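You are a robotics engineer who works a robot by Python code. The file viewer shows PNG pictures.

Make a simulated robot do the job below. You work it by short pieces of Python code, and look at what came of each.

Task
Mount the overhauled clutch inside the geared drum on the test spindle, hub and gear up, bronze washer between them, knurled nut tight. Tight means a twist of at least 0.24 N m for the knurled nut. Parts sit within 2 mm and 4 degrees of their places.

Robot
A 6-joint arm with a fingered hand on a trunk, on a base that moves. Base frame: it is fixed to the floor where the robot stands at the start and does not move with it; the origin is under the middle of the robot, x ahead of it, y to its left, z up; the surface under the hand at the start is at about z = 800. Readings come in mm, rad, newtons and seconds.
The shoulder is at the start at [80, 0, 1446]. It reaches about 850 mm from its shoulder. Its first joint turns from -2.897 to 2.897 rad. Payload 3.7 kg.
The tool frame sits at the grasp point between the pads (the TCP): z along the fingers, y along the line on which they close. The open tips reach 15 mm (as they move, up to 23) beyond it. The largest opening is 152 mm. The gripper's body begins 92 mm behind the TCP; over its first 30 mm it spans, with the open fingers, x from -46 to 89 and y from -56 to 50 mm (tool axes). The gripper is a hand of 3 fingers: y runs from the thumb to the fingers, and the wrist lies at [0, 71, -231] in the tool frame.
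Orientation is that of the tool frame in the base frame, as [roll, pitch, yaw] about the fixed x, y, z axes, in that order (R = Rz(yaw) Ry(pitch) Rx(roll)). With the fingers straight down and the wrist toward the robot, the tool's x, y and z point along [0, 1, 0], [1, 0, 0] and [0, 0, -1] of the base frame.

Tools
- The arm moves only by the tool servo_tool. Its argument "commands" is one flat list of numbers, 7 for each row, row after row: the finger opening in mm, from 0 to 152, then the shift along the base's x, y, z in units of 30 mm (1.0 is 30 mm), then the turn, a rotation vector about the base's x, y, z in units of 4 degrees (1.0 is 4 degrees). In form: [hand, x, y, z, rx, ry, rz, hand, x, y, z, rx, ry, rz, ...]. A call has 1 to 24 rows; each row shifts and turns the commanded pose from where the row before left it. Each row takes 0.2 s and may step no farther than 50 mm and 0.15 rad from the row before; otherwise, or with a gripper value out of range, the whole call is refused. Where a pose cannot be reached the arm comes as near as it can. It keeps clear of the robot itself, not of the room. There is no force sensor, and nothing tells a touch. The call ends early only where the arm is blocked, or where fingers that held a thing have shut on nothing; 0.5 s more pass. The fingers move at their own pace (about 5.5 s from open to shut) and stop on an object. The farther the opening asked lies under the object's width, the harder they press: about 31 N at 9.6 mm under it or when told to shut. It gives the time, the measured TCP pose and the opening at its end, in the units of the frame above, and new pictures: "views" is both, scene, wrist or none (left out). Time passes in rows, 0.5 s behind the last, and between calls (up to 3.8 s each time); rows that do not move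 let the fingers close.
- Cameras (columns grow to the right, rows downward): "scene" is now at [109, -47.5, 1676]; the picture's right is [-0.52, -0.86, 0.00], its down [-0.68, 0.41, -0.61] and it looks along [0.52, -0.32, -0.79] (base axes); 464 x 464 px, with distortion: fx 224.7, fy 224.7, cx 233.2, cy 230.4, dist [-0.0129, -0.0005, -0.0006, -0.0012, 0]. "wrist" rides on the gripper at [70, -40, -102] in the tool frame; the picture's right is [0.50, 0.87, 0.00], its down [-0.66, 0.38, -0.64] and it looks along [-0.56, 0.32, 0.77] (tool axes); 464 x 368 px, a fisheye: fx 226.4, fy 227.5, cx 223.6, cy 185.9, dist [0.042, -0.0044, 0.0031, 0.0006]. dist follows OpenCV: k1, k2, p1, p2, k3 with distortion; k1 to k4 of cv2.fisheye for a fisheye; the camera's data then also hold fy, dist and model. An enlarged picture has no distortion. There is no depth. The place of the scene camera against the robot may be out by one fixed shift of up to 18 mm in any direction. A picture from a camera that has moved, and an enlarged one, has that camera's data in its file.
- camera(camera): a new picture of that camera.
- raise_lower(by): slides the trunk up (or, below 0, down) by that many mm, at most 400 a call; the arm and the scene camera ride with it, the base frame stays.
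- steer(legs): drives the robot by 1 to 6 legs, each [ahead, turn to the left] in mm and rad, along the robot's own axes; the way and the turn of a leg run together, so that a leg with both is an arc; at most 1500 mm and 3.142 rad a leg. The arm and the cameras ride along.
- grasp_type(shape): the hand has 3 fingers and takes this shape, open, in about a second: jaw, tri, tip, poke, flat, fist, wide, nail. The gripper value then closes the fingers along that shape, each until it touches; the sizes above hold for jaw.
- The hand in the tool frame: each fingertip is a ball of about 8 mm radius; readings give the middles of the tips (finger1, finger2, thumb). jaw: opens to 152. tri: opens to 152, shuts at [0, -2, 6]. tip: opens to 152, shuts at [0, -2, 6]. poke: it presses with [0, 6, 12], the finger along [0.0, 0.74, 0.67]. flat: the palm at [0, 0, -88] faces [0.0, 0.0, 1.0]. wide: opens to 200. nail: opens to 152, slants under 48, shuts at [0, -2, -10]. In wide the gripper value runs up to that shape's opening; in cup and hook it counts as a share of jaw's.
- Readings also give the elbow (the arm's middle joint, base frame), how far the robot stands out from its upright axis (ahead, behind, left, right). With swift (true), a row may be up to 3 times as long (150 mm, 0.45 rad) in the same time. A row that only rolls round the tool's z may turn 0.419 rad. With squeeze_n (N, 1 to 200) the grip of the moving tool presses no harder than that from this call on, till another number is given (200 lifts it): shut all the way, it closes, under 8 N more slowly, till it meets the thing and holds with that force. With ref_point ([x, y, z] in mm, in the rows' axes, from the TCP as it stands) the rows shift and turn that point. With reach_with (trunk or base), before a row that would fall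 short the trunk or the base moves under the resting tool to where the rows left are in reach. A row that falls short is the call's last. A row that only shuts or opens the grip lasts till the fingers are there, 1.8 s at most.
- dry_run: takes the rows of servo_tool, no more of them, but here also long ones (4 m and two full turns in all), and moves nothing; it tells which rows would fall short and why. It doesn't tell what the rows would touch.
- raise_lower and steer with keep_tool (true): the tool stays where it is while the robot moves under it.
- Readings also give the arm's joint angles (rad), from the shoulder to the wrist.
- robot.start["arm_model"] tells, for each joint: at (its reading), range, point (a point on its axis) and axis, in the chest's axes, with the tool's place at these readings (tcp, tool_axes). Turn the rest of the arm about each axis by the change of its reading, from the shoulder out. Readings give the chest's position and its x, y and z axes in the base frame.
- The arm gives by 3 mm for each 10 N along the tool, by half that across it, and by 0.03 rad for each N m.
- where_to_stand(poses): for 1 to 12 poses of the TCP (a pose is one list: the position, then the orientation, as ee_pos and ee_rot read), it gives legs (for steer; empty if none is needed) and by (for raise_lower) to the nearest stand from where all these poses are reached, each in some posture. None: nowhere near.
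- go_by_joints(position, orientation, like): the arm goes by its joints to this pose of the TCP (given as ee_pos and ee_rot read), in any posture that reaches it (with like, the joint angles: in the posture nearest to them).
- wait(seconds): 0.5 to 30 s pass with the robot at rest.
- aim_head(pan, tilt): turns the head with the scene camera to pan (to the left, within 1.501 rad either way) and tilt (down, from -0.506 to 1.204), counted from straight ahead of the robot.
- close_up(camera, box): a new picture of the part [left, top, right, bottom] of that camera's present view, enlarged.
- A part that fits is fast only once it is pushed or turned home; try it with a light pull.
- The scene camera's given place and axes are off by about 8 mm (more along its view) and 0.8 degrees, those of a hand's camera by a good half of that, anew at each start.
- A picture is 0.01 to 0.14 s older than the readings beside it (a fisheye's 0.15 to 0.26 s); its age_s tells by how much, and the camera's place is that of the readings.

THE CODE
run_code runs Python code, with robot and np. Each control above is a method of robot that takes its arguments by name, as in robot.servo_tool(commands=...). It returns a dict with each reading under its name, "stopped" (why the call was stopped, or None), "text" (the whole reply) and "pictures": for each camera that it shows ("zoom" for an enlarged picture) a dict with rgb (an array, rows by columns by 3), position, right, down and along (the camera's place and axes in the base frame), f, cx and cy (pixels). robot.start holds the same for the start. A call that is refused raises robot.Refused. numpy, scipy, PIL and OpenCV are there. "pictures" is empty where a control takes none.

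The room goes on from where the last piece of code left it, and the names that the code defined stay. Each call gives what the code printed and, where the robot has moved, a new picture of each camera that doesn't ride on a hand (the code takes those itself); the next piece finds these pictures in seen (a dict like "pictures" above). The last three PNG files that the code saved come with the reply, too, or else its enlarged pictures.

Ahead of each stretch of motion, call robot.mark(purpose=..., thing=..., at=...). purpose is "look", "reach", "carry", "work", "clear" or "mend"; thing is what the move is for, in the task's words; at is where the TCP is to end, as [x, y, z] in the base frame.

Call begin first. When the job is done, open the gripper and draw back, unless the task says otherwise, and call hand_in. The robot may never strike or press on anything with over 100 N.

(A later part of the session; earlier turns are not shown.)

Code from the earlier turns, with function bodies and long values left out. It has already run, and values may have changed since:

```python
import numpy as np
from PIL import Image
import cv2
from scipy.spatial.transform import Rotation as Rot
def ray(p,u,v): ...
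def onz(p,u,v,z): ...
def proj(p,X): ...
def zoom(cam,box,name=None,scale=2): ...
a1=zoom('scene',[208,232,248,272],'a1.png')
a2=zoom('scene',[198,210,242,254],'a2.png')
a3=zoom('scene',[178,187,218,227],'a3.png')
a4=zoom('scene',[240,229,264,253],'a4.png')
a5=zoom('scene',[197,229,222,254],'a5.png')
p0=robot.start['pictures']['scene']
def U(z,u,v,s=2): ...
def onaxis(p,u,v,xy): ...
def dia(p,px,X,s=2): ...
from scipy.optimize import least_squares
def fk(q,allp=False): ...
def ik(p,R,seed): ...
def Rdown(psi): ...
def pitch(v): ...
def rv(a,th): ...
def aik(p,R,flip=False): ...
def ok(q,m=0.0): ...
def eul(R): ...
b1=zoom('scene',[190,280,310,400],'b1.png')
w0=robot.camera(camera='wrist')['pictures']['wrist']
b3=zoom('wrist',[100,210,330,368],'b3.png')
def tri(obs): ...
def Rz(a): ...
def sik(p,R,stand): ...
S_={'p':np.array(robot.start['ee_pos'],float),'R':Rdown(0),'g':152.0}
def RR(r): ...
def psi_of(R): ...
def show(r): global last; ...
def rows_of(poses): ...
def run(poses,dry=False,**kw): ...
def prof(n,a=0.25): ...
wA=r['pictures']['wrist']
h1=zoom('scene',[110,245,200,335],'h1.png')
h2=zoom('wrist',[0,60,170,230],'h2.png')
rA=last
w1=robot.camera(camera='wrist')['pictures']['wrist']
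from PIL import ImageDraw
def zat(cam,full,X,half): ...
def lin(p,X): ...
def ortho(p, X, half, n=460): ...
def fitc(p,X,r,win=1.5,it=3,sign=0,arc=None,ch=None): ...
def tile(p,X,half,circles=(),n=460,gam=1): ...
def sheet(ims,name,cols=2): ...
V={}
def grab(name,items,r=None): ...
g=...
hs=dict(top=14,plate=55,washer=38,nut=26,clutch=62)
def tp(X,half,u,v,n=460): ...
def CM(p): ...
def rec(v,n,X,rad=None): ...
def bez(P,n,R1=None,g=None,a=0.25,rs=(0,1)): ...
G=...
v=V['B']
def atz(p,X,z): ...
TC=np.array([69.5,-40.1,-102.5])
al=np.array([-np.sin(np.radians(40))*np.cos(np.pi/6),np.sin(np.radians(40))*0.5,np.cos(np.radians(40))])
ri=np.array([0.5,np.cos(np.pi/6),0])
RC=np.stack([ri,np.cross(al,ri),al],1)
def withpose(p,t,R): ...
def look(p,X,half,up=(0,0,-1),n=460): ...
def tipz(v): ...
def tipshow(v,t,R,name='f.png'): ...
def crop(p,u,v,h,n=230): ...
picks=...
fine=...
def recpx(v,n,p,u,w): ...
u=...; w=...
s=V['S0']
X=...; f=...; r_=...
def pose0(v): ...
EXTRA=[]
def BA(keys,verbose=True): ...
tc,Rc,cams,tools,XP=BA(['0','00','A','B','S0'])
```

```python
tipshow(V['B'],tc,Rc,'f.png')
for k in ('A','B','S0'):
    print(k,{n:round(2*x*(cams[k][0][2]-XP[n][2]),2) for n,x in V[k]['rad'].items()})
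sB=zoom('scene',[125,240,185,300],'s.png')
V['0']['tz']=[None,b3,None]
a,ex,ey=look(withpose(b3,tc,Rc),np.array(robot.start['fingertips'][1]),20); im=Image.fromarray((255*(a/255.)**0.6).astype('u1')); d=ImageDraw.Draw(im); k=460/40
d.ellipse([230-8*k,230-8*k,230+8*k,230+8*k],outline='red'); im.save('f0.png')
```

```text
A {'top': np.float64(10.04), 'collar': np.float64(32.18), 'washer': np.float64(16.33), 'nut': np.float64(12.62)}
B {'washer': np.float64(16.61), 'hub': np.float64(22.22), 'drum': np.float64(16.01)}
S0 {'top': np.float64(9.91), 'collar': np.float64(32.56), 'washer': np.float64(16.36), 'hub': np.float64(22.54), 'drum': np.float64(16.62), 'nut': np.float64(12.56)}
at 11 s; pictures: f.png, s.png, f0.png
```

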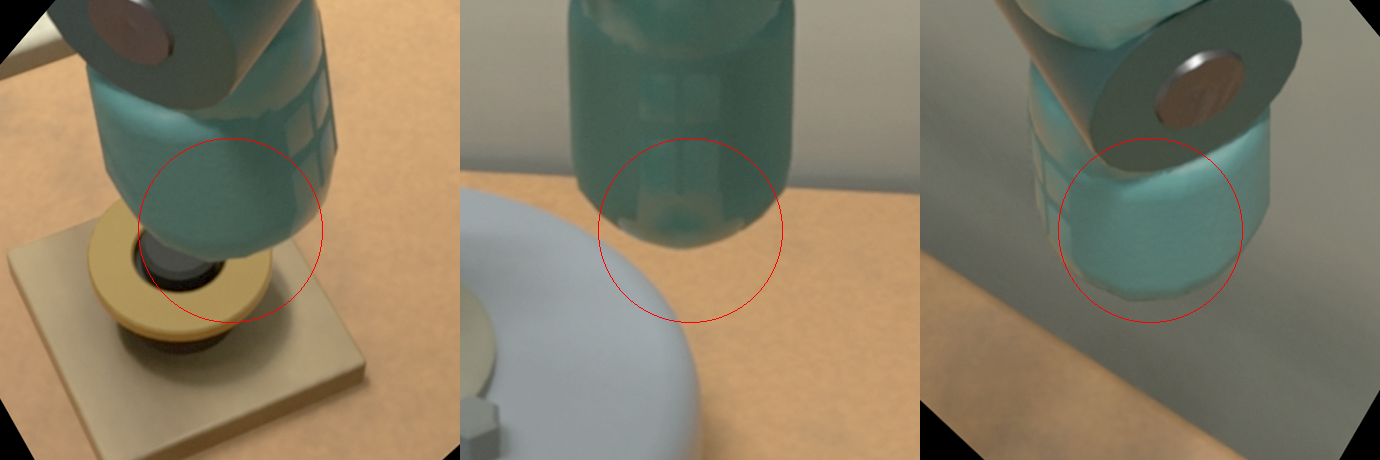

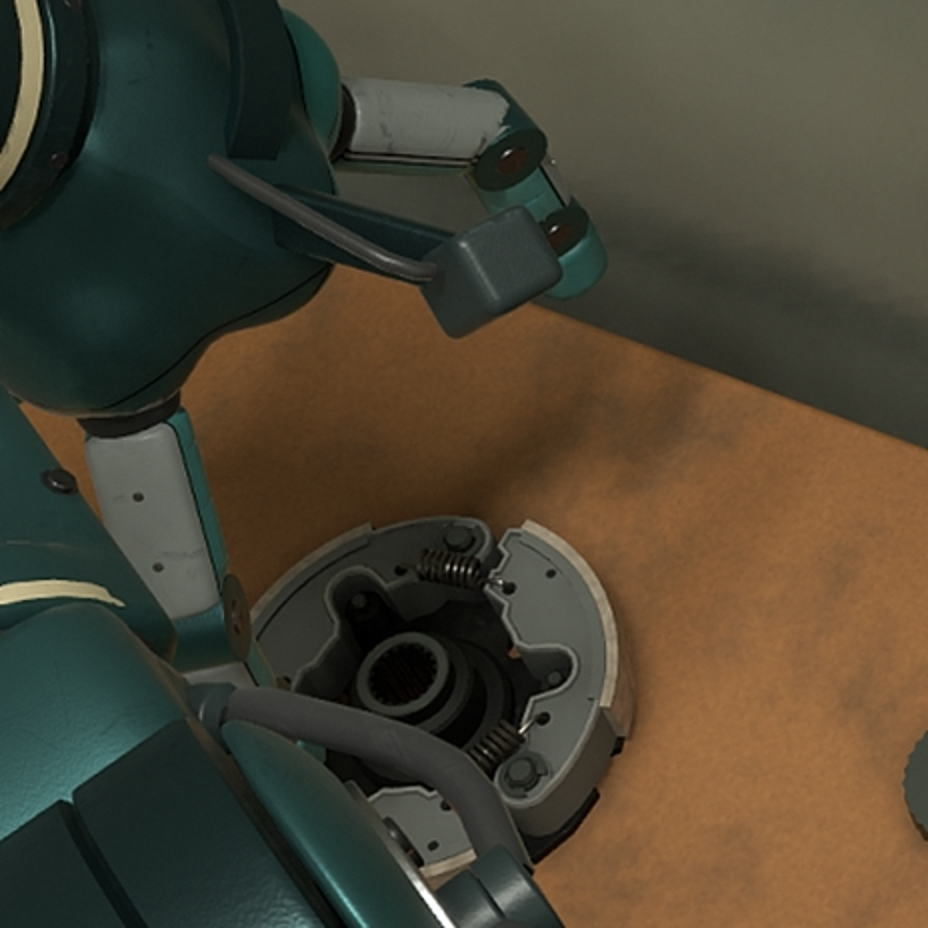

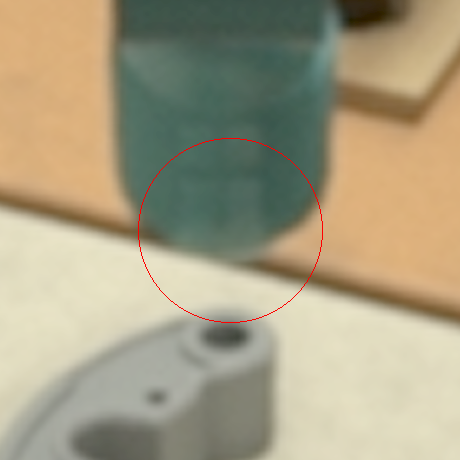

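```python
EXTRA[:]=[lambda t,R,tools,X: np.array([(t[2]-TC[2]-6.3)/1.3])]
r=robot.raise_lower(by=-68); show(r); S_['p'][2]-=68
G['clutch']=np.array([705,-375,820.]); G['washer']=np.array([671,-252,820.]); G['drum']=np.array([870,-290,918.])
v=grab('C',[(n,G[n],hs[n]) for n in ('clutch','washer','drum')])
sheet([tile(v['z'][n],G[n],hs[n]) for n in v['z']],'t.png',3); print(list(v['z']))
Image.fromarray(v['full']['rgb']).resize((928,736),Image.BICUBIC).save('w.png')
sC=zoom('scene',[125,240,185,300],'s.png')
```

```text
t 12.5 pos [ 710.9 -379.9  881.9] psi 71.12 z-axis(deg) [0.03 0.09] gap 130.2 stopped None
   q [-0.21  0.7   0.    0.89 -0.7  -1.58 -1.59] chest [ 183.3 -102.5 1378.8] tips [[64.6, 36.0, 7.2], [-64.2, 37.1, 7.1], [0.0, -74.9, 5.1]]
['clutch', 'washer', 'drum']
at 12 s; pictures: scene, t.png, w.png, s.png
```

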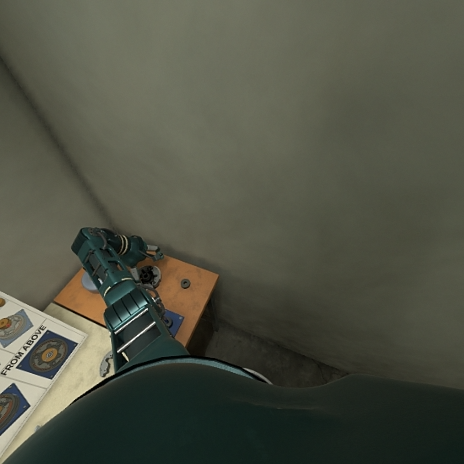

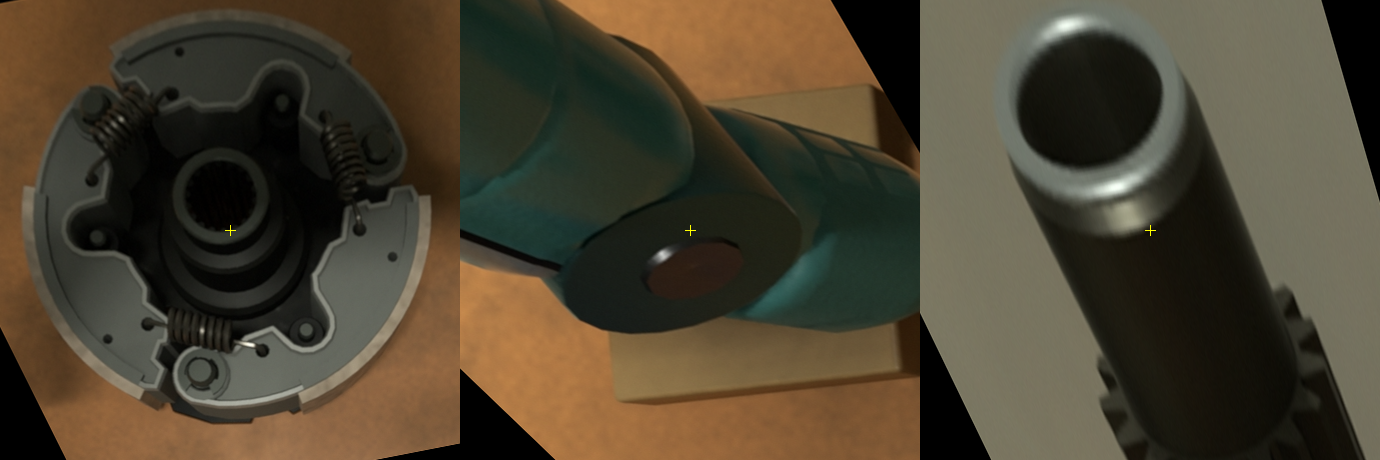

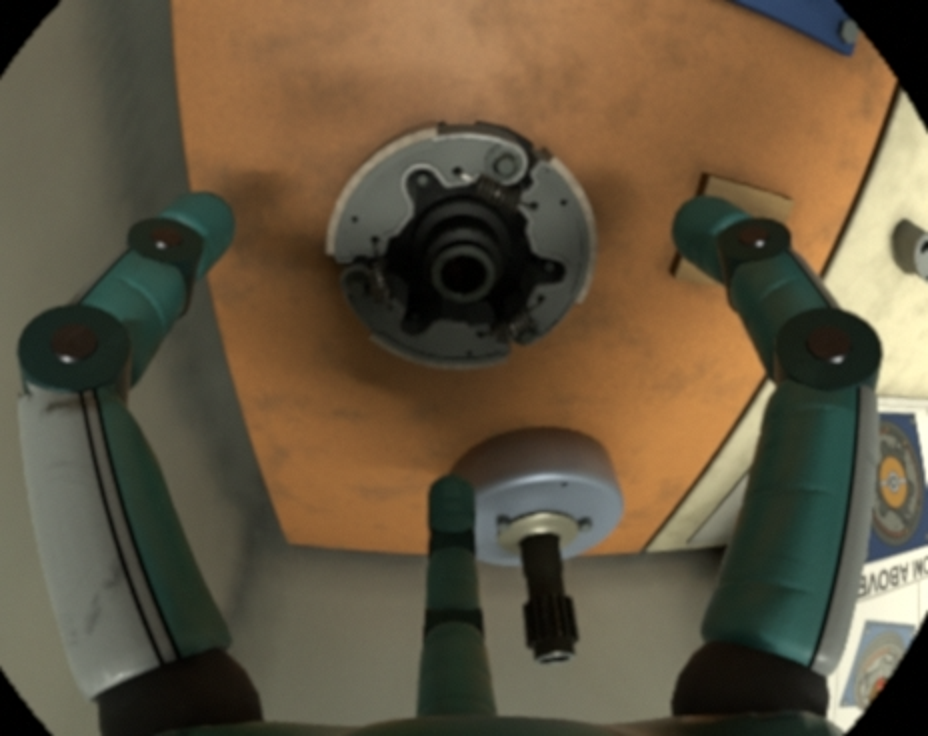

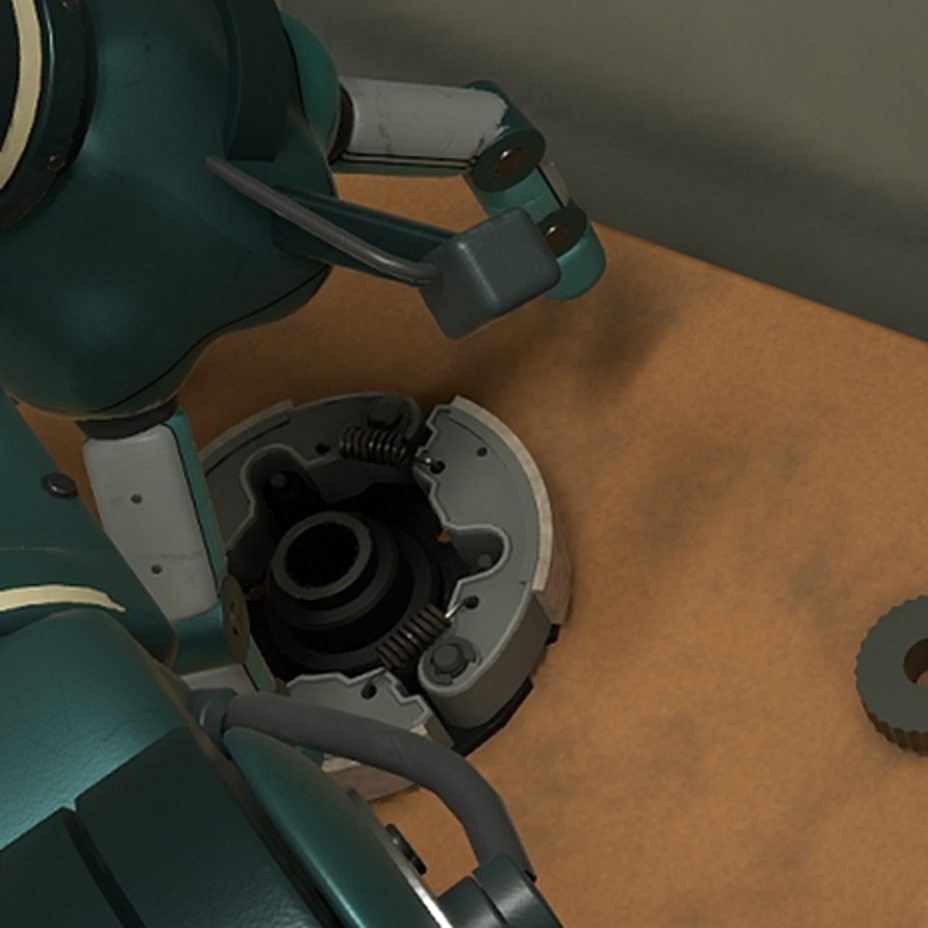

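```python
v=V['C']
rec(v,'h1',tp(G['clutch'],62,392.5,256.5)); rec(v,'h2',tp(G['clutch'],62,107,339)); rec(v,'h3',tp(G['clutch'],62,179,51.3))
X,r_,f=fitc(v['z']['clutch'],atz(v['full'],tp(G['clutch'],62,220,195),840),11.2,1,sign=-1); print('hub',X,r_,f); rec(v,'hub',X,r_)
X,r_,f=fitc(v['z']['drum'],atz(v['full'],tp(G['drum'],28,1089,101),925),8.0,1,sign=1); print('drum',X,r_,f); rec(v,'drum',X)
rec(v,'s1',tp(G['washer'],38,868,84)); rec(v,'s2',tp(G['washer'],38,899,371)); rec(v,'s3',tp(G['washer'],38,613,401))
def cal(v,p=None):
    pt,Rt=pose0(v); return withpose(p or v['full'],pt+Rt@tc,Rt@Rc)
zb=zat('wrist',cal(v),XP['b4'],12)
X,r_,f=fitc(cal(v,zb),XP['b4'],4.5,1.5,sign=-1); print(X,r_,f)
def recc(v,n,X,rad=None):
    p=cal(v); d=CM(p).T@(np.array(X)-p['position']); v['obs'][n]=d/np.linalg.norm(d)
    if rad is not None: v.setdefault('rad',{})[n]=rad/(p['position'][2]-X[2])
recc(v,'b4',X); tile(cal(v,zb),X,12).save('t.png')
tc,Rc,cams,tools,XP=BA(['0','00','A','B','C','S0'])
print(tools['C'][0],tools['B'][0],S_['p'])
# table height and clutch rim from the scene pictures
sc=lambda p: withpose(p,*cams['S0'])
print('stand foot',onaxis(sc(a5),*U(0,683,513),XP['s2'][:2]))
X=onz(sc(a2),*U(0,652,473),XP['h1'][2]); print('lining',X,onaxis(sc(a2),*U(0,653,527),X[:2]))
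print(fitc(withpose(v['z']['clutch'],*cams['C']),np.r_[XP['hub'][:2],XP['h1'][2]],51,1.5,arc=list(range(-30,35,2))+list(range(88,150,2))+list(range(208,275,2))))
```

```text
hub [ 703.93 -375.33  840.  ] 11.352014688142091 0.9833333333333333
drum [ 858.81 -294.44  925.  ] 7.682371211477651 0.5916666666666667
[ 570.77 -246.2   818.82] 4.935113877805409 0.55
cost 11.380989282137692 handeye [-4.92  0.45  5.68 -5.05 -2.71 -4.52] sd [0.91 0.88 1.31 2.29 1.88 4.95] odo [ 1.39  2.19 -1.43]
0 [ 0.02 -0.03 -0.05  0.32  0.03 -0.19]
00 [ 0.03  0.1  -0.1   0.18  0.16 -0.03]
A [-0.99  0.39 -0.3  -0.08  0.3   0.03]
B [ 0.26  0.12  0.34 -0.17 -1.19  0.36]
C [-0.23 -0.23 -0.13  0.05  0.8   0.08]
S0 [  3.41   5.95 -19.04  -4.8    0.73   0.44]
b1 [ 577.1  -308.11  812.42] [1.17 1.16 1.9 ]
b2 [ 515.45 -315.15  812.4 ] [1.38 1.32 1.9 ]
b3 [ 508.48 -253.6   812.42] [1.55 1.54 1.9 ]
b4 [ 570.26 -246.53  812.41] [1.36 1.42 1.9 ]
collar [ 542.82 -280.8   827.19] [1.34 1.33 2.01]
drum [ 867.74 -292.61  919.31] [1.72 1.45 1.67]
h1 [ 699.83 -417.65  824.46] [0.89 0.81 1.97]
h2 [ 678.72 -345.54  824.46] [0.96 0.91 1.96]
h3 [ 751.77 -363.35  824.46] [1.12 0.92 1.96]
hub [ 710.15 -375.47  834.29] [0.97 0.85 1.94]
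k1 [ 491.23 -153.81  820.05] [1.93 2.03 1.92]
k2 [ 554.93 -143.96  820.05] [1.78 1.95 1.92]
k3 [ 634.13 -139.09  820.04] [1.69 1.89 1.92]
n1 [491.65 -11.1  811.47] [2.45 2.74 2.07]
n2 [613.19   2.57 811.46] [2.34 2.71 2.08]
n3 [599.97 124.44 811.47] [2.92 3.36 2.08]
nut [ 572.59 -425.01  818.23] [1.2  1.17 2.55]
p1 [508.36  73.49 842.56] [2.77 3.14 2.34]
p2 [550.53  15.75 842.56] [2.47 2.82 2.34]
pin [546.06  56.53 870.82] [2.66 3.   2.43]
s1 [ 702.91 -277.59  808.86] [1.19 1.18 1.96]
s2 [ 653.86 -283.12  808.86] [1.14 1.16 1.96]
s3 [ 648.39 -234.29  808.87] [1.31 1.39 1.96]
top [ 542.82 -280.83  965.91] [1.34 1.33 1.7 ]
washer [ 675.79 -255.86  826.25] [1.23 1.27 1.94]
[(np.float64(1.2), 'A', 'collar'), (np.float64(1.0), 'A', 'k3'), (np.float64(0.8), 'S0', 's3'), (np.float64(0.8), 'A', 'k1'), (np.float64(0.7), 'S0', 's1'), (np.float64(0.7), 'S0', 'h3'), (np.float64(0.7), 'S0', 'collar'), (np.float64(0.7), 'B', 'b4')]
[ 709.59 -380.45  881.9 ] [ 710.12 -380.5   950.09] [ 708. -381.  882.]
stand foot [ 653.9  -283.02  802.21]
lining [ 663.72 -354.32  824.46] [ 663.71 -354.33  804.49]
(array([ 710.65, -375.4 ,  824.46]), np.float64(51.86670057640243), np.float64(0.9693877551020408))
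at 12 s; pictures: t.png
```

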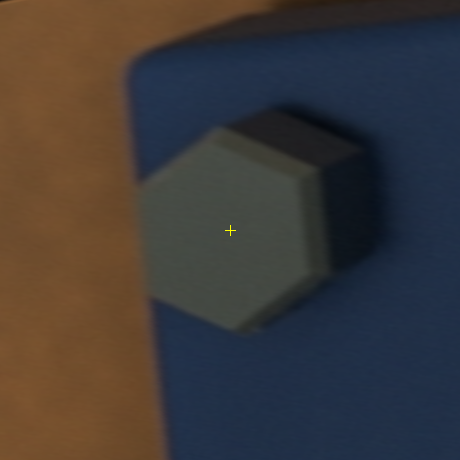

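```python
S_['p']=np.array([709.7,-380.5,882.0])
poses=bez([(710.3,-375.4,860),(710.3,-375.4,824.5)],5,g=118,a=0.3)
poses.append((poses[-1][0],poses[-1][1],88))
run(poses,dry=True)
robot.mark(purpose='reach',thing='clutch',at=[710.3,-375.4,824.5])
r=run(poses)
v=grab('D',[('clutch',[704,-375,818],66)])
Image.fromarray(v['full']['rgb']).resize((928,736),Image.BICUBIC).save('w.png')
tipz(v); tipshow(v,tc,Rc)
Cc=np.array([710.3,-375.4,824.46]); tile(cal(v,v['z']['clutch']),Cc,62,n=920,gam=0.7).save('t.png')
```

```text
rows 6 max step 16.52546199774255 0.0
every row is in reach
fingertips at the last pose, as now bent (base frame): [[663.0, -320.0, 817.0], [784.0, -361.0, 818.0], [687.0, -445.0, 818.0]]
t 15.2 pos [ 709.6 -374.3  824.4] psi 71.00 z-axis(deg) [0.03 0.09] gap 96.3 stopped None
   q [-0.21  0.79  0.    0.48 -0.72 -1.35 -1.38] chest [ 183.7 -102.6 1378.8] tips [[48.5, 26.4, 6.5], [-50.3, 29.5, 6.2], [0.2, -56.8, 6.2]]
at 15 s; pictures: scene, w.png, f.png, t.png
```

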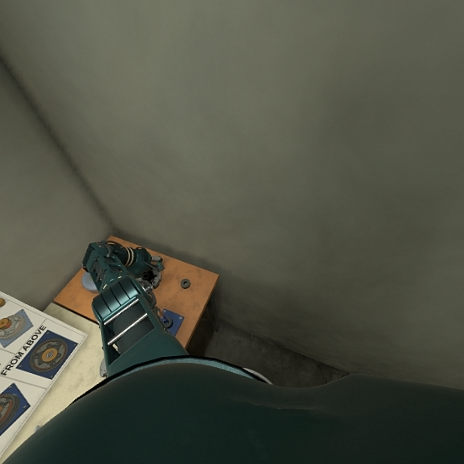

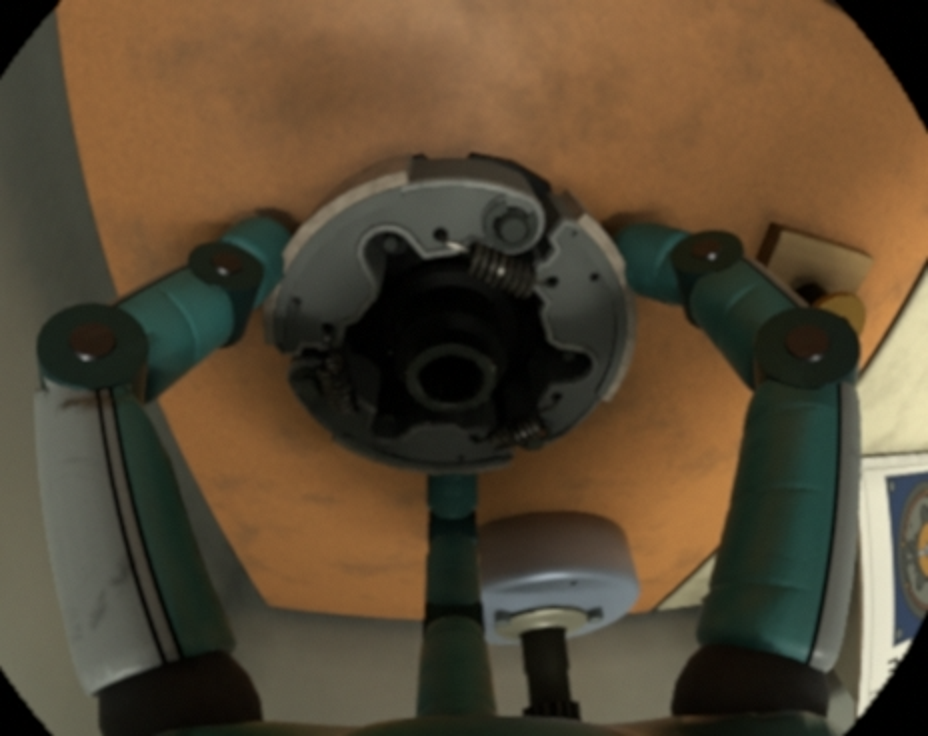

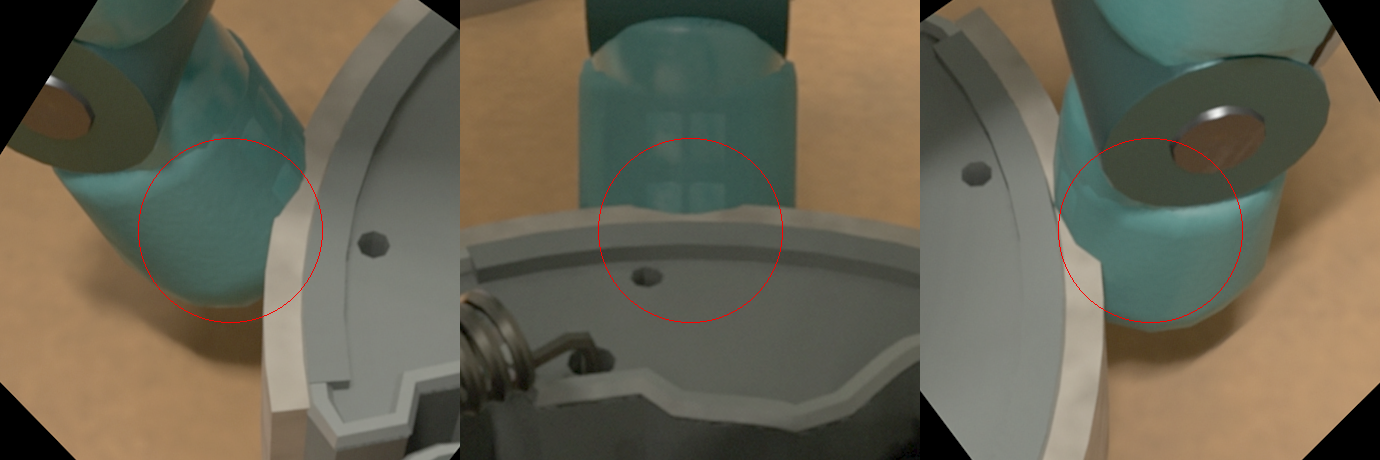

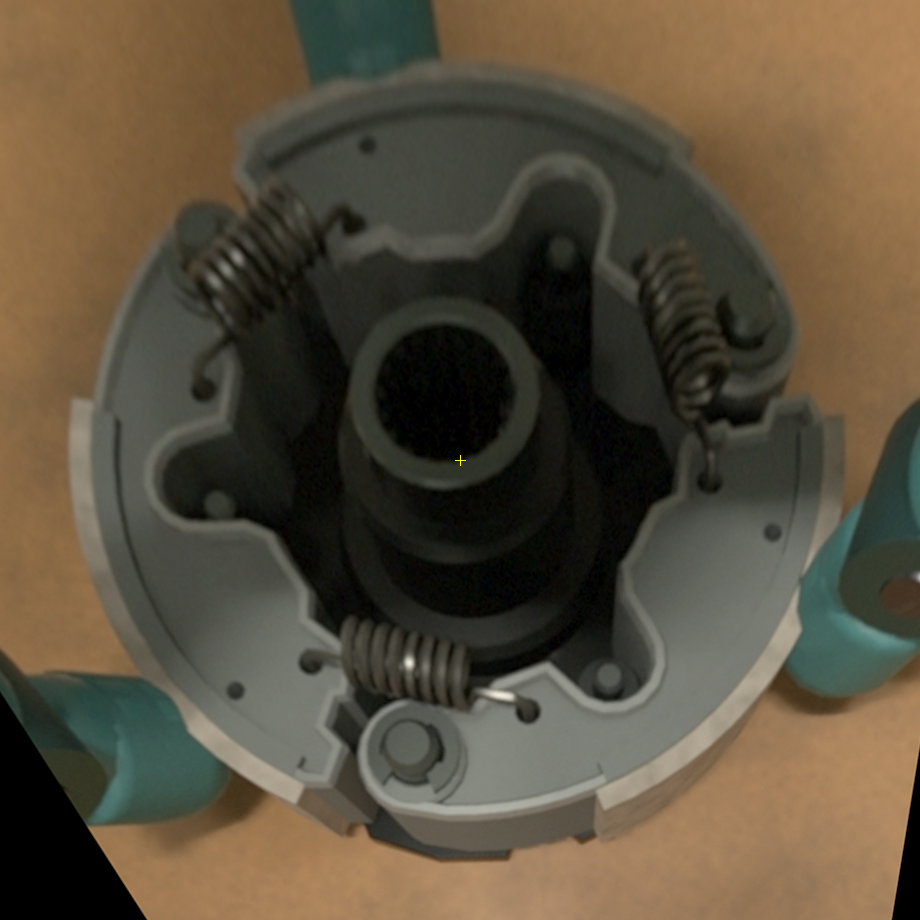

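```python
v=V['D']
def tp2(X,half,u,w): return tp(X,half,u,w,920)
HD=[tp2(Cc,62,*q) for q in [(772,532),(235,690),(367,145)]]
print(np.array(HD)-[XP['h1'],XP['h2'],XP['h3']],pose0(v)[0])
st=(183.4,-102.5,-0.547)
S_['p']=np.array([710.1,-375.0,824.5])
SP=XP['top'].copy()
poses=bez([(710.1,-375,960),(715,-378,1030),(620,-324,1015),(SP[0],SP[1],1002)],16,Rdown(121),g=80,a=0.25,rs=(0.15,0.97))
for p,R,_ in poses: print(p,np.hypot(p[0]-SP[0],p[1]-SP[1]).round(),round(psi_of(R)),sik(p,R,st+(1378.8,)))
run(poses,dry=True)
```

```text
[[ 0.7   0.13 -0.  ]
 [ 0.52  0.39 -0.  ]
 [ 0.92  0.42  0.  ]] [ 709.65 -374.93  824.79]
[ 710.1  -375.    828.03] 192.0 71 [-0.22  0.78  0.    0.52 -0.72 -1.37 -1.39]
[ 710.11 -375.01  838.64] 192.0 71 [-0.22  0.75  0.    0.63 -0.71 -1.43 -1.45]
[ 710.12 -375.01  856.31] 192.0 71 [-0.22  0.72  0.    0.76 -0.7  -1.5  -1.51]
[ 709.9  -374.9   881.05] 192.0 72 [-0.22  0.69  0.    0.91 -0.7  -1.59 -1.6 ]
[ 708.82 -374.31  909.3 ] 191.0 77 [-0.22  0.66  0.    1.09 -0.7  -1.64 -1.76]
[ 705.84 -372.64  937.35] 187.0 82 [-0.22  0.63  0.    1.24 -0.69 -1.68 -1.91]
[ 699.01 -368.8   964.46] 179.0 87 [-0.22  0.61  0.    1.39 -0.68 -1.73 -2.05]
[ 685.46 -361.16  987.86] 164.0 92 [-0.22  0.57  0.    1.55 -0.66 -1.78 -2.2 ]
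[ 664.8  -349.5  1002.87] 140.0 97 [-0.22  0.52  0.    1.72 -0.64 -1.83 -2.32]
[ 640.91 -336.01 1009.39] 113.0 103 [-0.23  0.45  0.    1.88 -0.61 -1.86 -2.43]
[ 616.32 -322.14 1010.7 ] 84.0 108 [-0.23  0.37  0.    2.02 -0.58 -1.88 -2.52]
[ 591.73 -308.28 1009.13] 56.0 113 [-0.24  0.29  0.    2.15 -0.54 -1.89 -2.6 ]
[ 570.3  -296.23 1006.41] 32.0 117 [-0.24  0.22  0.    2.25 -0.51 -1.9  -2.65]
[ 555.03 -287.66 1004.03] 14.0 120 [-0.25  0.17  0.    2.31 -0.48 -1.9  -2.69]
[ 545.87 -282.53 1002.51] 3.0 121 [-0.25  0.14  0.    2.35 -0.47 -1.9  -2.7 ]
[ 542.82 -280.83 1002.  ] 0.0 121 [-0.26  0.13  0.    2.36 -0.48 -1.9  -2.7 ]
rows 16 max step 28.272887588715992 0.08868542947125674
every row is in reach
fingertips at the last pose, as now bent (base frame): [[489.0, -283.0, 996.0], [572.0, -231.0, 996.0], [573.0, -330.0, 996.0]]
at 15 s; pictures: scene
```

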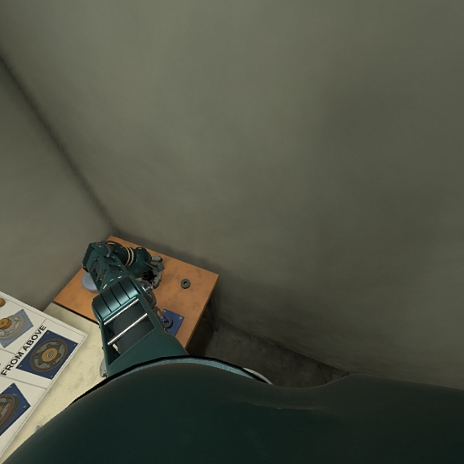

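```python
robot.mark(purpose='carry',thing='clutch',at=[542.8,-280.8,880])
r=run(poses)
v=grab('E',[])
cv_=cal(v); pe=pose0(v)[0]
Image.fromarray(v['full']['rgb']).resize((928,736),Image.BICUBIC).save('w.png')
items=[('clutch',pe,62),('nut',XP['nut'],26),('washer',XP['washer'],38),('plate',np.r_[SP[:2],812.4],55)]
ims=[]
for n,X,h in items:
    v['z'][n]=zat('wrist',cv_,X,h); ims.append(tile(cal(v,v['z'][n]),X,h,gam=0.7))
sheet(ims,'t.png',2)
sE=robot.camera(camera='scene')['pictures']['scene']; u,w=proj(sE,SP+[-3,-6,19])[0]; print(u,w)
sEz=zoom('scene',[u-35,w-35,u+35,w+35],'s.png')
```

```text
t 17.0 pos [ 701.4 -372.   957. ] psi 86.01 z-axis(deg) [ 0.39 -0.12] gap 89.7 stopped stopped in row 7: the held thing left the tool; the commanded pose is now the measured one
   q [-0.21  0.61  0.    1.35 -0.68 -1.71 -2.02] chest [ 183.2 -102.6 1378.8] tips [[33.9, 20.2, 5.4], [-34.0, 20.1, 5.9], [-0.1, -43.1, 5.4]]
Traceback (most recent call last):
  File "code27", line 10, in <module>
    v['z'][n]=zat('wrist',cv_,X,h); ims.append(tile(cal(v,v['z'][n]),X,h,gam=0.7))
              ~~~^^^^^^^^^^^^^^^^^
  File "code15", line 9, in zat
    return zoom(cam,[l,t,r_,b])
  File "code2", line 31, in zoom
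    r=robot.close_up(camera=cam,box=[float(b) for b in box]); z=r['pictures']['zoom']
Refused: -15.706598196139822 is not a number from 0 to 368
at 17 s; pictures: scene, w.png
```

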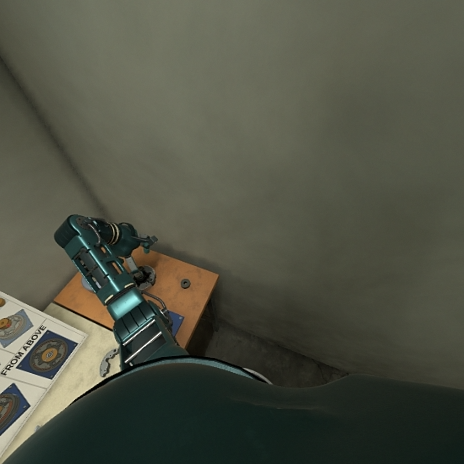

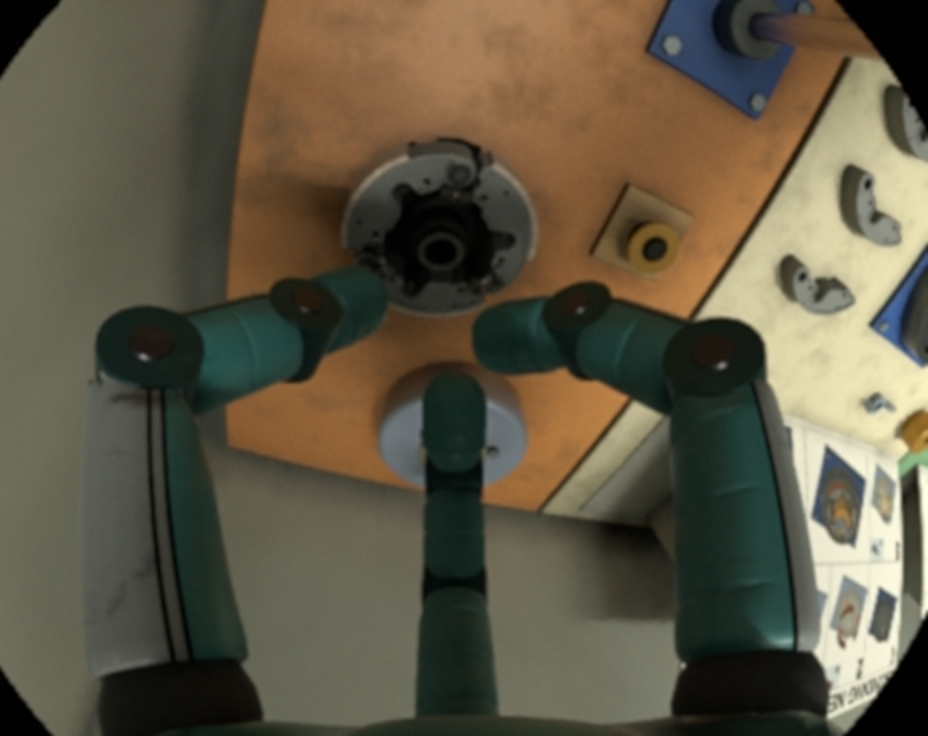

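```python
print(last['text'])
wE=V['E']['full']; print(wE['position'],wE['age_s'])
v=grab('E',[]); print(v['full']['position'],v['full']['age_s'])
Rb=CM(v['full'])@RC.T; pe=v['full']['position']-Rb@TC; print(pe,psi_of(Rb),np.degrees(Rb[:2,2]))
v['r']=dict(v['r']); v['r']['ee_pos']=list(pe); v['r']['ee_rot']=eul(Rb)
cv_=cal(v)
Image.fromarray(v['full']['rgb']).resize((928,736),Image.BICUBIC).save('w.png')
items=[('clutch',Cc,66),('washer',XP['washer'],38),('plate',np.r_[SP[:2],812.4],55)]
ims=[]
for n,X,h in items:
    v['z'][n]=zat('wrist',cv_,X,h); ims.append(tile(cal(v,v['z'][n]),X,h,gam=0.7))
sheet(ims,'t.png',3)
sEz=zoom('scene',[105,215,185,295],'s.png')
```

```text
clock: 17.0
ee_pos: [701.4, -372.0, 957.0]
ee_rot: [-3.14, 0.007, 3.072]
finger_gap: 89.7
shape: jaw
fingertips: [[33.9, 20.2, 5.4], [-34.0, 20.1, 5.9], [-0.1, -43.1, 5.4]]
joint angles: [-0.215, 0.614, 0.0, 1.354, -0.679, -1.71, -2.021]
elbow: [462.3, -217.5, 1120.1]
joints allow a turn about the tool's z of: [0.524, -1.047]
trunk travel left (down, up): [-738.0, 102.0]
robot x, y, heading: [182.7, -99.9, -0.547]
stands out: [633.0, 268.0, 304.0, 304.0]
chest position: [183.2, -102.6, 1378.8]
chest axes: [[0.8544, -0.5196, 0.0], [0.5196, 0.8544, 0.0001], [0.0, -0.0001, 1.0]]
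head pan, tilt: [-0.543, 0.913]
stopped in row 7: the held thing left the tool; the commanded pose is now the measured one
[ 628.7 -407.2 1062.2] 0.186
[ 629.  -407.  1062.1] 0.202
[ 701.52 -372.12  959.78] 85.94810798875048 [ 0.2  -0.12]
at 17 s; pictures: w.png, t.png, s.png
```

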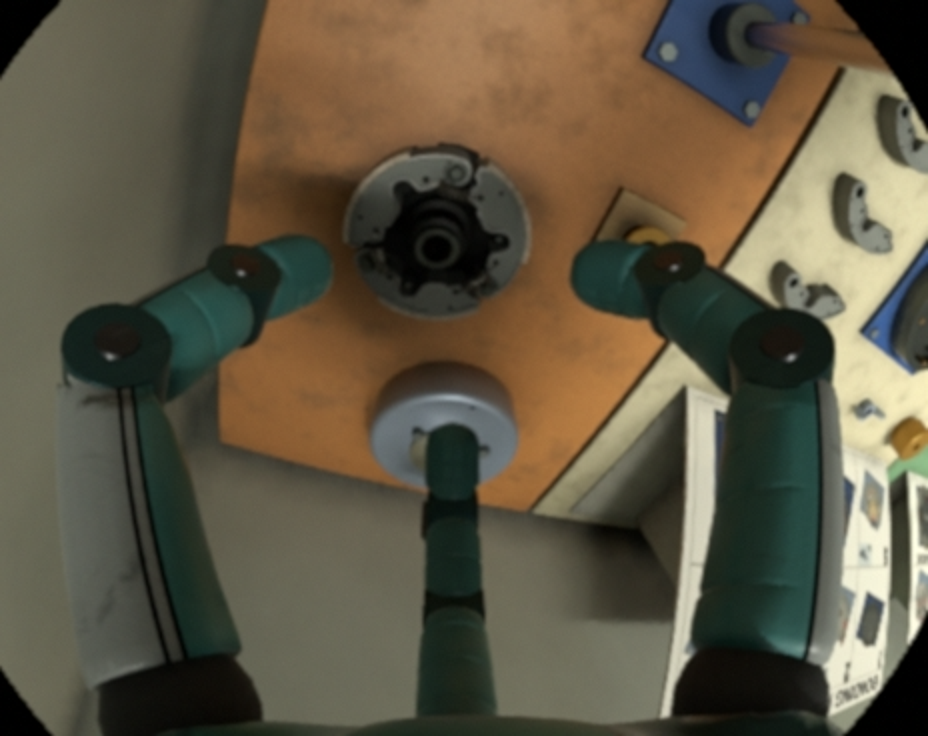

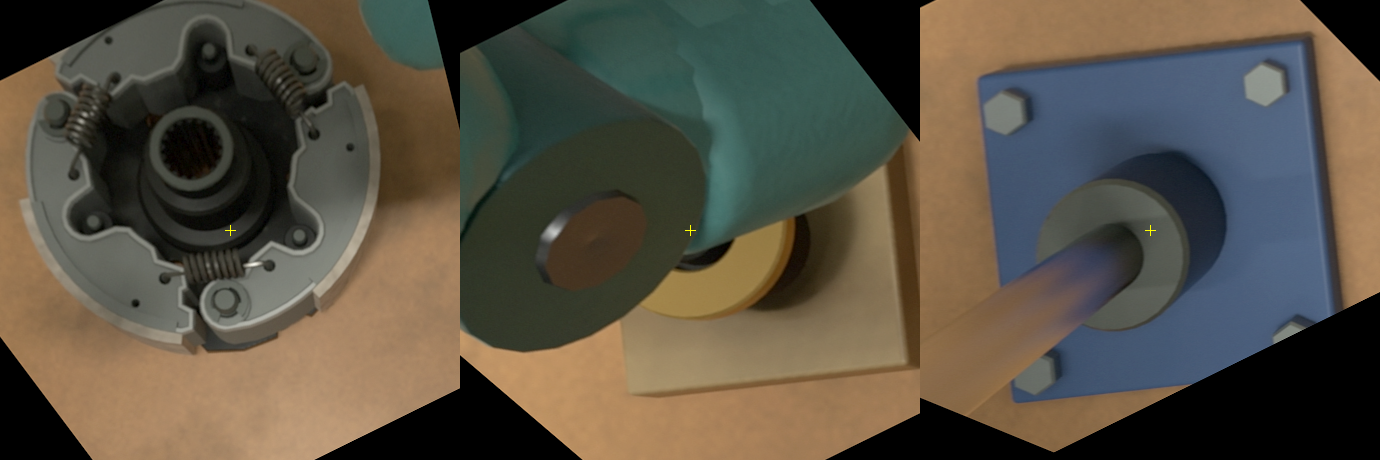

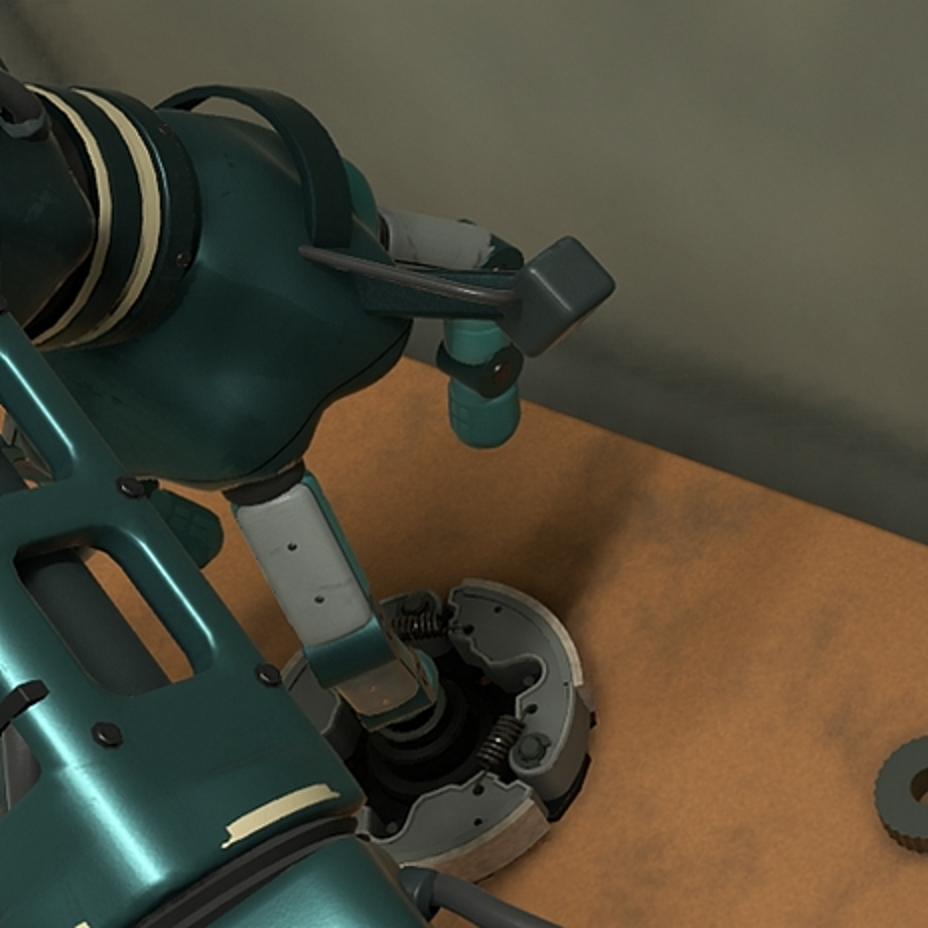

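```python
ft=withpose(w0,tc,Rc)
FD={'f1':np.array([np.cos(np.pi/6),0.5,0]),'th':np.array([0,-1.,0])}
FN={'f1':np.array([0.5,-np.cos(np.pi/6),0]),'th':np.array([1.,0,0])}
def pin(f,u,w,wd,p=None):
    d=ray(p or ft,u,w); t=(wd-tc@FN[f])/(d@FN[f]); X=tc+t*d; return np.array([X@FD[f],X[2]])
data={'open':([(98,344),(138,224)],[(816,344),(770,230)],robot.start['fingertips']),
'B':([(73,343),(164,238)],[(829,344),(757,238)],V['B']['r']['fingertips']),
'D':([(92,341),(226,263)],[(808,342),(708,250)],V['D']['r']['fingertips']),
'E':([(116,340),(242,265)],[(782,342),(671,260)],[[41,23.7,6],0,[0,-47.5,6]]),
'wE':([(149,342),(307,302)],[(713,351),(579,303)],[[20,12,6],0,[0,-28,6]])}
for k,(a,b,T) in data.items():
    for f,q,t in (('th',a,T[2]),('f1',b,T[0])):
        K=pin(f,*U(0,*q[0]),10.5); D=pin(f,*U(0,*q[1]),9.7); t=np.array([np.array(t)@FD[f],t[2]])
        print(k,f,K,D,t,'len',np.linalg.norm(D-K).round(1),np.linalg.norm(t-D).round(1),'slant in',np.degrees(np.arctan2(K[0]-D[0],D[1]-K[1])).round(),np.degrees(np.arctan2(D[0]-t[0],t[1]-D[1])).round())
v=V['E']; Xp=np.r_[SP[:2],812.4]
for n,q in dict(b1=(1265,84),b4=(1004.5,113),b3=(1034,372)).items(): recc(v,n,tp(Xp,55,*q))
recc(v,'s2',tp(XP['washer'],38,906,364)); recc(v,'s3',tp(XP['washer'],38,629,394))
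X,r_,f=fitc(cal(v,v['z']['plate']),XP['collar'],16.2,1,sign=-1); print(X,r_,f); recc(v,'collar',X)
tc,Rc,cams,tools,XP=BA(['0','00','A','B','C','E','S0'],False); print(tc-TC,XP['top'],tools['E'][0])
C2=np.array([729,-367.5,824.4])
zc_=withpose(zat('wrist',cal(v),C2,62),*cams['E'])
print(fitc(zc_,C2+[0,0,9.8],11.1,1.5,sign=-1))
print(fitc(zc_,C2,51.5,1.5,arc=np.array(list(range(-30,35,2))+list(range(88,150,2))+list(range(208,275,2)))+12))
tile(zc_,C2,62,n=920,gam=0.7).save('t.png')
```

```text
open th [ 68.01 -51.95] [ 80.9  -18.41] [83.9  6.2] len 35.9 24.8 slant in -21.0 -7.0
open f1 [ 68.92 -52.05] [ 80.77 -19.45] [84.43  5.6 ] len 34.7 25.3 slant in -20.0 -8.0
B th [ 71.44 -53.84] [ 73.89 -19.21] [74.9  5.1] len 34.7 24.3 slant in -4.0 -2.0
B f1 [ 70.72 -53.16] [ 76.92 -20.17] [73.95  7.2 ] len 33.6 27.5 slant in -11.0 6.0
D th [ 69.15 -51.93] [ 59.52 -18.38] [56.8  6.2] len 34.9 24.7 slant in 16.0 6.0
D f1 [ 68.06 -51.01] [ 66.41 -17.12] [55.2  6.5] len 33.9 26.1 slant in 3.0 25.0
E th [ 66.05 -49.73] [ 56.49 -16.7 ] [47.5  6. ] len 34.4 24.4 slant in 16.0 22.0
E f1 [ 64.45 -48.77] [ 58.36 -15.04] [47.36  6.  ] len 34.3 23.7 slant in 10.0 28.0
wE th [ 61.38 -47.28] [ 40.7  -19.28] [28.  6.] len 34.8 28.3 slant in 36.0 27.0
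wE f1 [ 53.75 -44.46] [ 36.19 -15.83] [23.32  6.  ] len 33.6 25.3 slant in 32.0 31.0
[ 542.26 -279.67  827.19] 16.18686971880649 0.7583333333333333
[-4.83  0.55  5.68] [ 542.78 -280.68  966.42] [ 701.1  -371.9   959.23]
(array([ 728.8 , -365.95,  834.2 ]), np.float64(11.4134977393848), np.float64(0.975))
(array([ 730.25, -367.37,  824.4 ]), np.float64(51.2038395554626), np.float64(0.5102040816326531))
at 17 s; pictures: t.png
```

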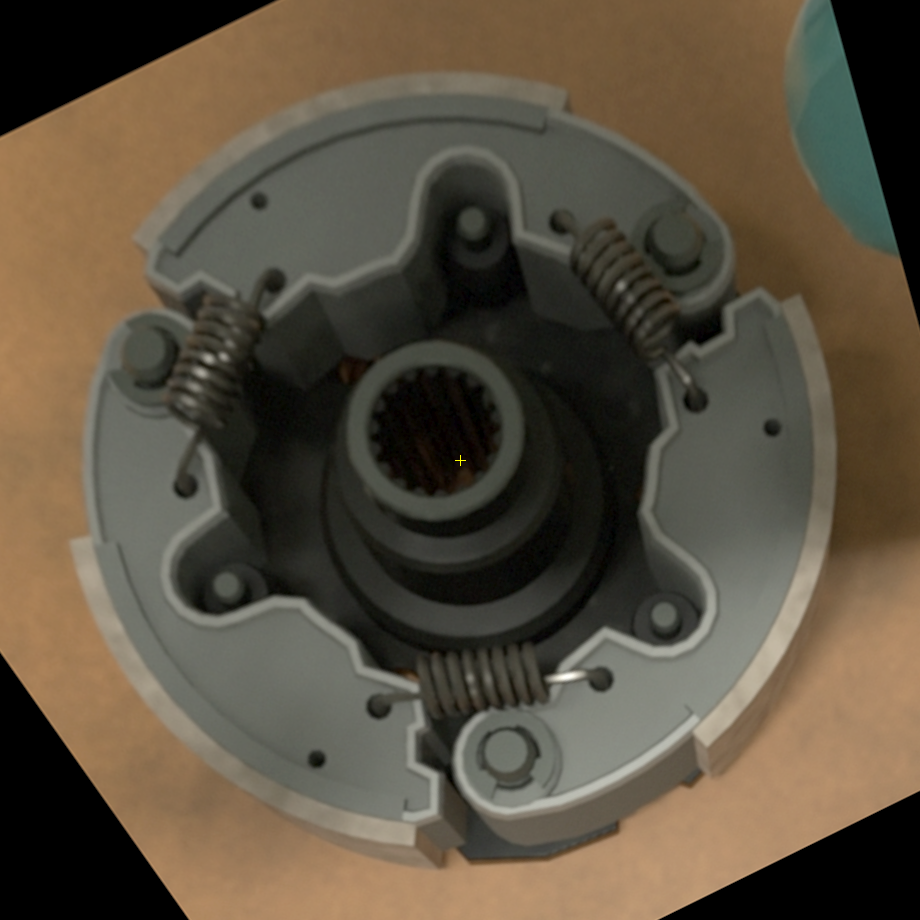

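```python
S_['p']=np.array([701.2,-372.0,959.2]); S_['R']=pose0(V['E'])[1]; S_['R']=Rot.from_matrix([S_['R'],Rdown(86),RR(last)]).mean().as_matrix()
poses=bez([(729.3,-366.8,930),(729.3,-366.8,880),(729.3,-366.8,820)],11,Rdown(86),g=122,a=0.35)
print([sik(p,R,st+(1378.8,)) for p,R,_ in poses[-2:]])
run(poses,dry=True)
assert sik(poses[-1][0],poses[-1][1],st+(1378.8,)) is not None
robot.mark(purpose='mend',thing='clutch',at=[729.3,-366.8,820])
r=run(poses)
def inhand(name,X,half,gam=0.7):
    v=grab(name,[]); cv_=cal(v)
    Image.fromarray((255*(v['full']['rgb']/255.)**0.8).astype('u1')).resize((928,736),Image.BICUBIC).save('w.png')
    tipz(v); tipshow(v,tc,Rc)
    v['z']['h']=zat('wrist',cv_,X,half); tile(cal(v,v['z']['h']),np.array(X,float),half,n=920,gam=gam).save('t.png'); print('pose',pose0(v)[0]); return v
v=inhand('F',C2,62)
```

```text
[array([-0.24,  0.78,  0.  ,  0.5 , -0.73, -1.2 , -1.56]), array([-0.24,  0.79,  0.  ,  0.47, -0.74, -1.18, -1.54])]
rows 11 max step 20.359056968160793 0.0005217577757459554
every row is in reach
fingertips at the last pose, as now bent (base frame): [[690.0, -339.0, 813.0], [772.0, -345.0, 813.0], [726.0, -414.0, 813.0]]
t 19.7 pos [ 730.8 -365.1  818.7] psi 85.90 z-axis(deg) [ 0.34 -0.12] gap 120.3 stopped None
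   q [-0.24  0.78  0.    0.49 -0.74 -1.19 -1.55] chest [ 183.5 -102.5 1378.8] tips [[59.3, 35.0, 6.1], [-59.9, 34.7, 6.1], [-0.4, -69.7, 6.8]]
pose [ 730.17 -365.88  819.37]
at 20 s; pictures: scene, w.png, f.png, t.png
```

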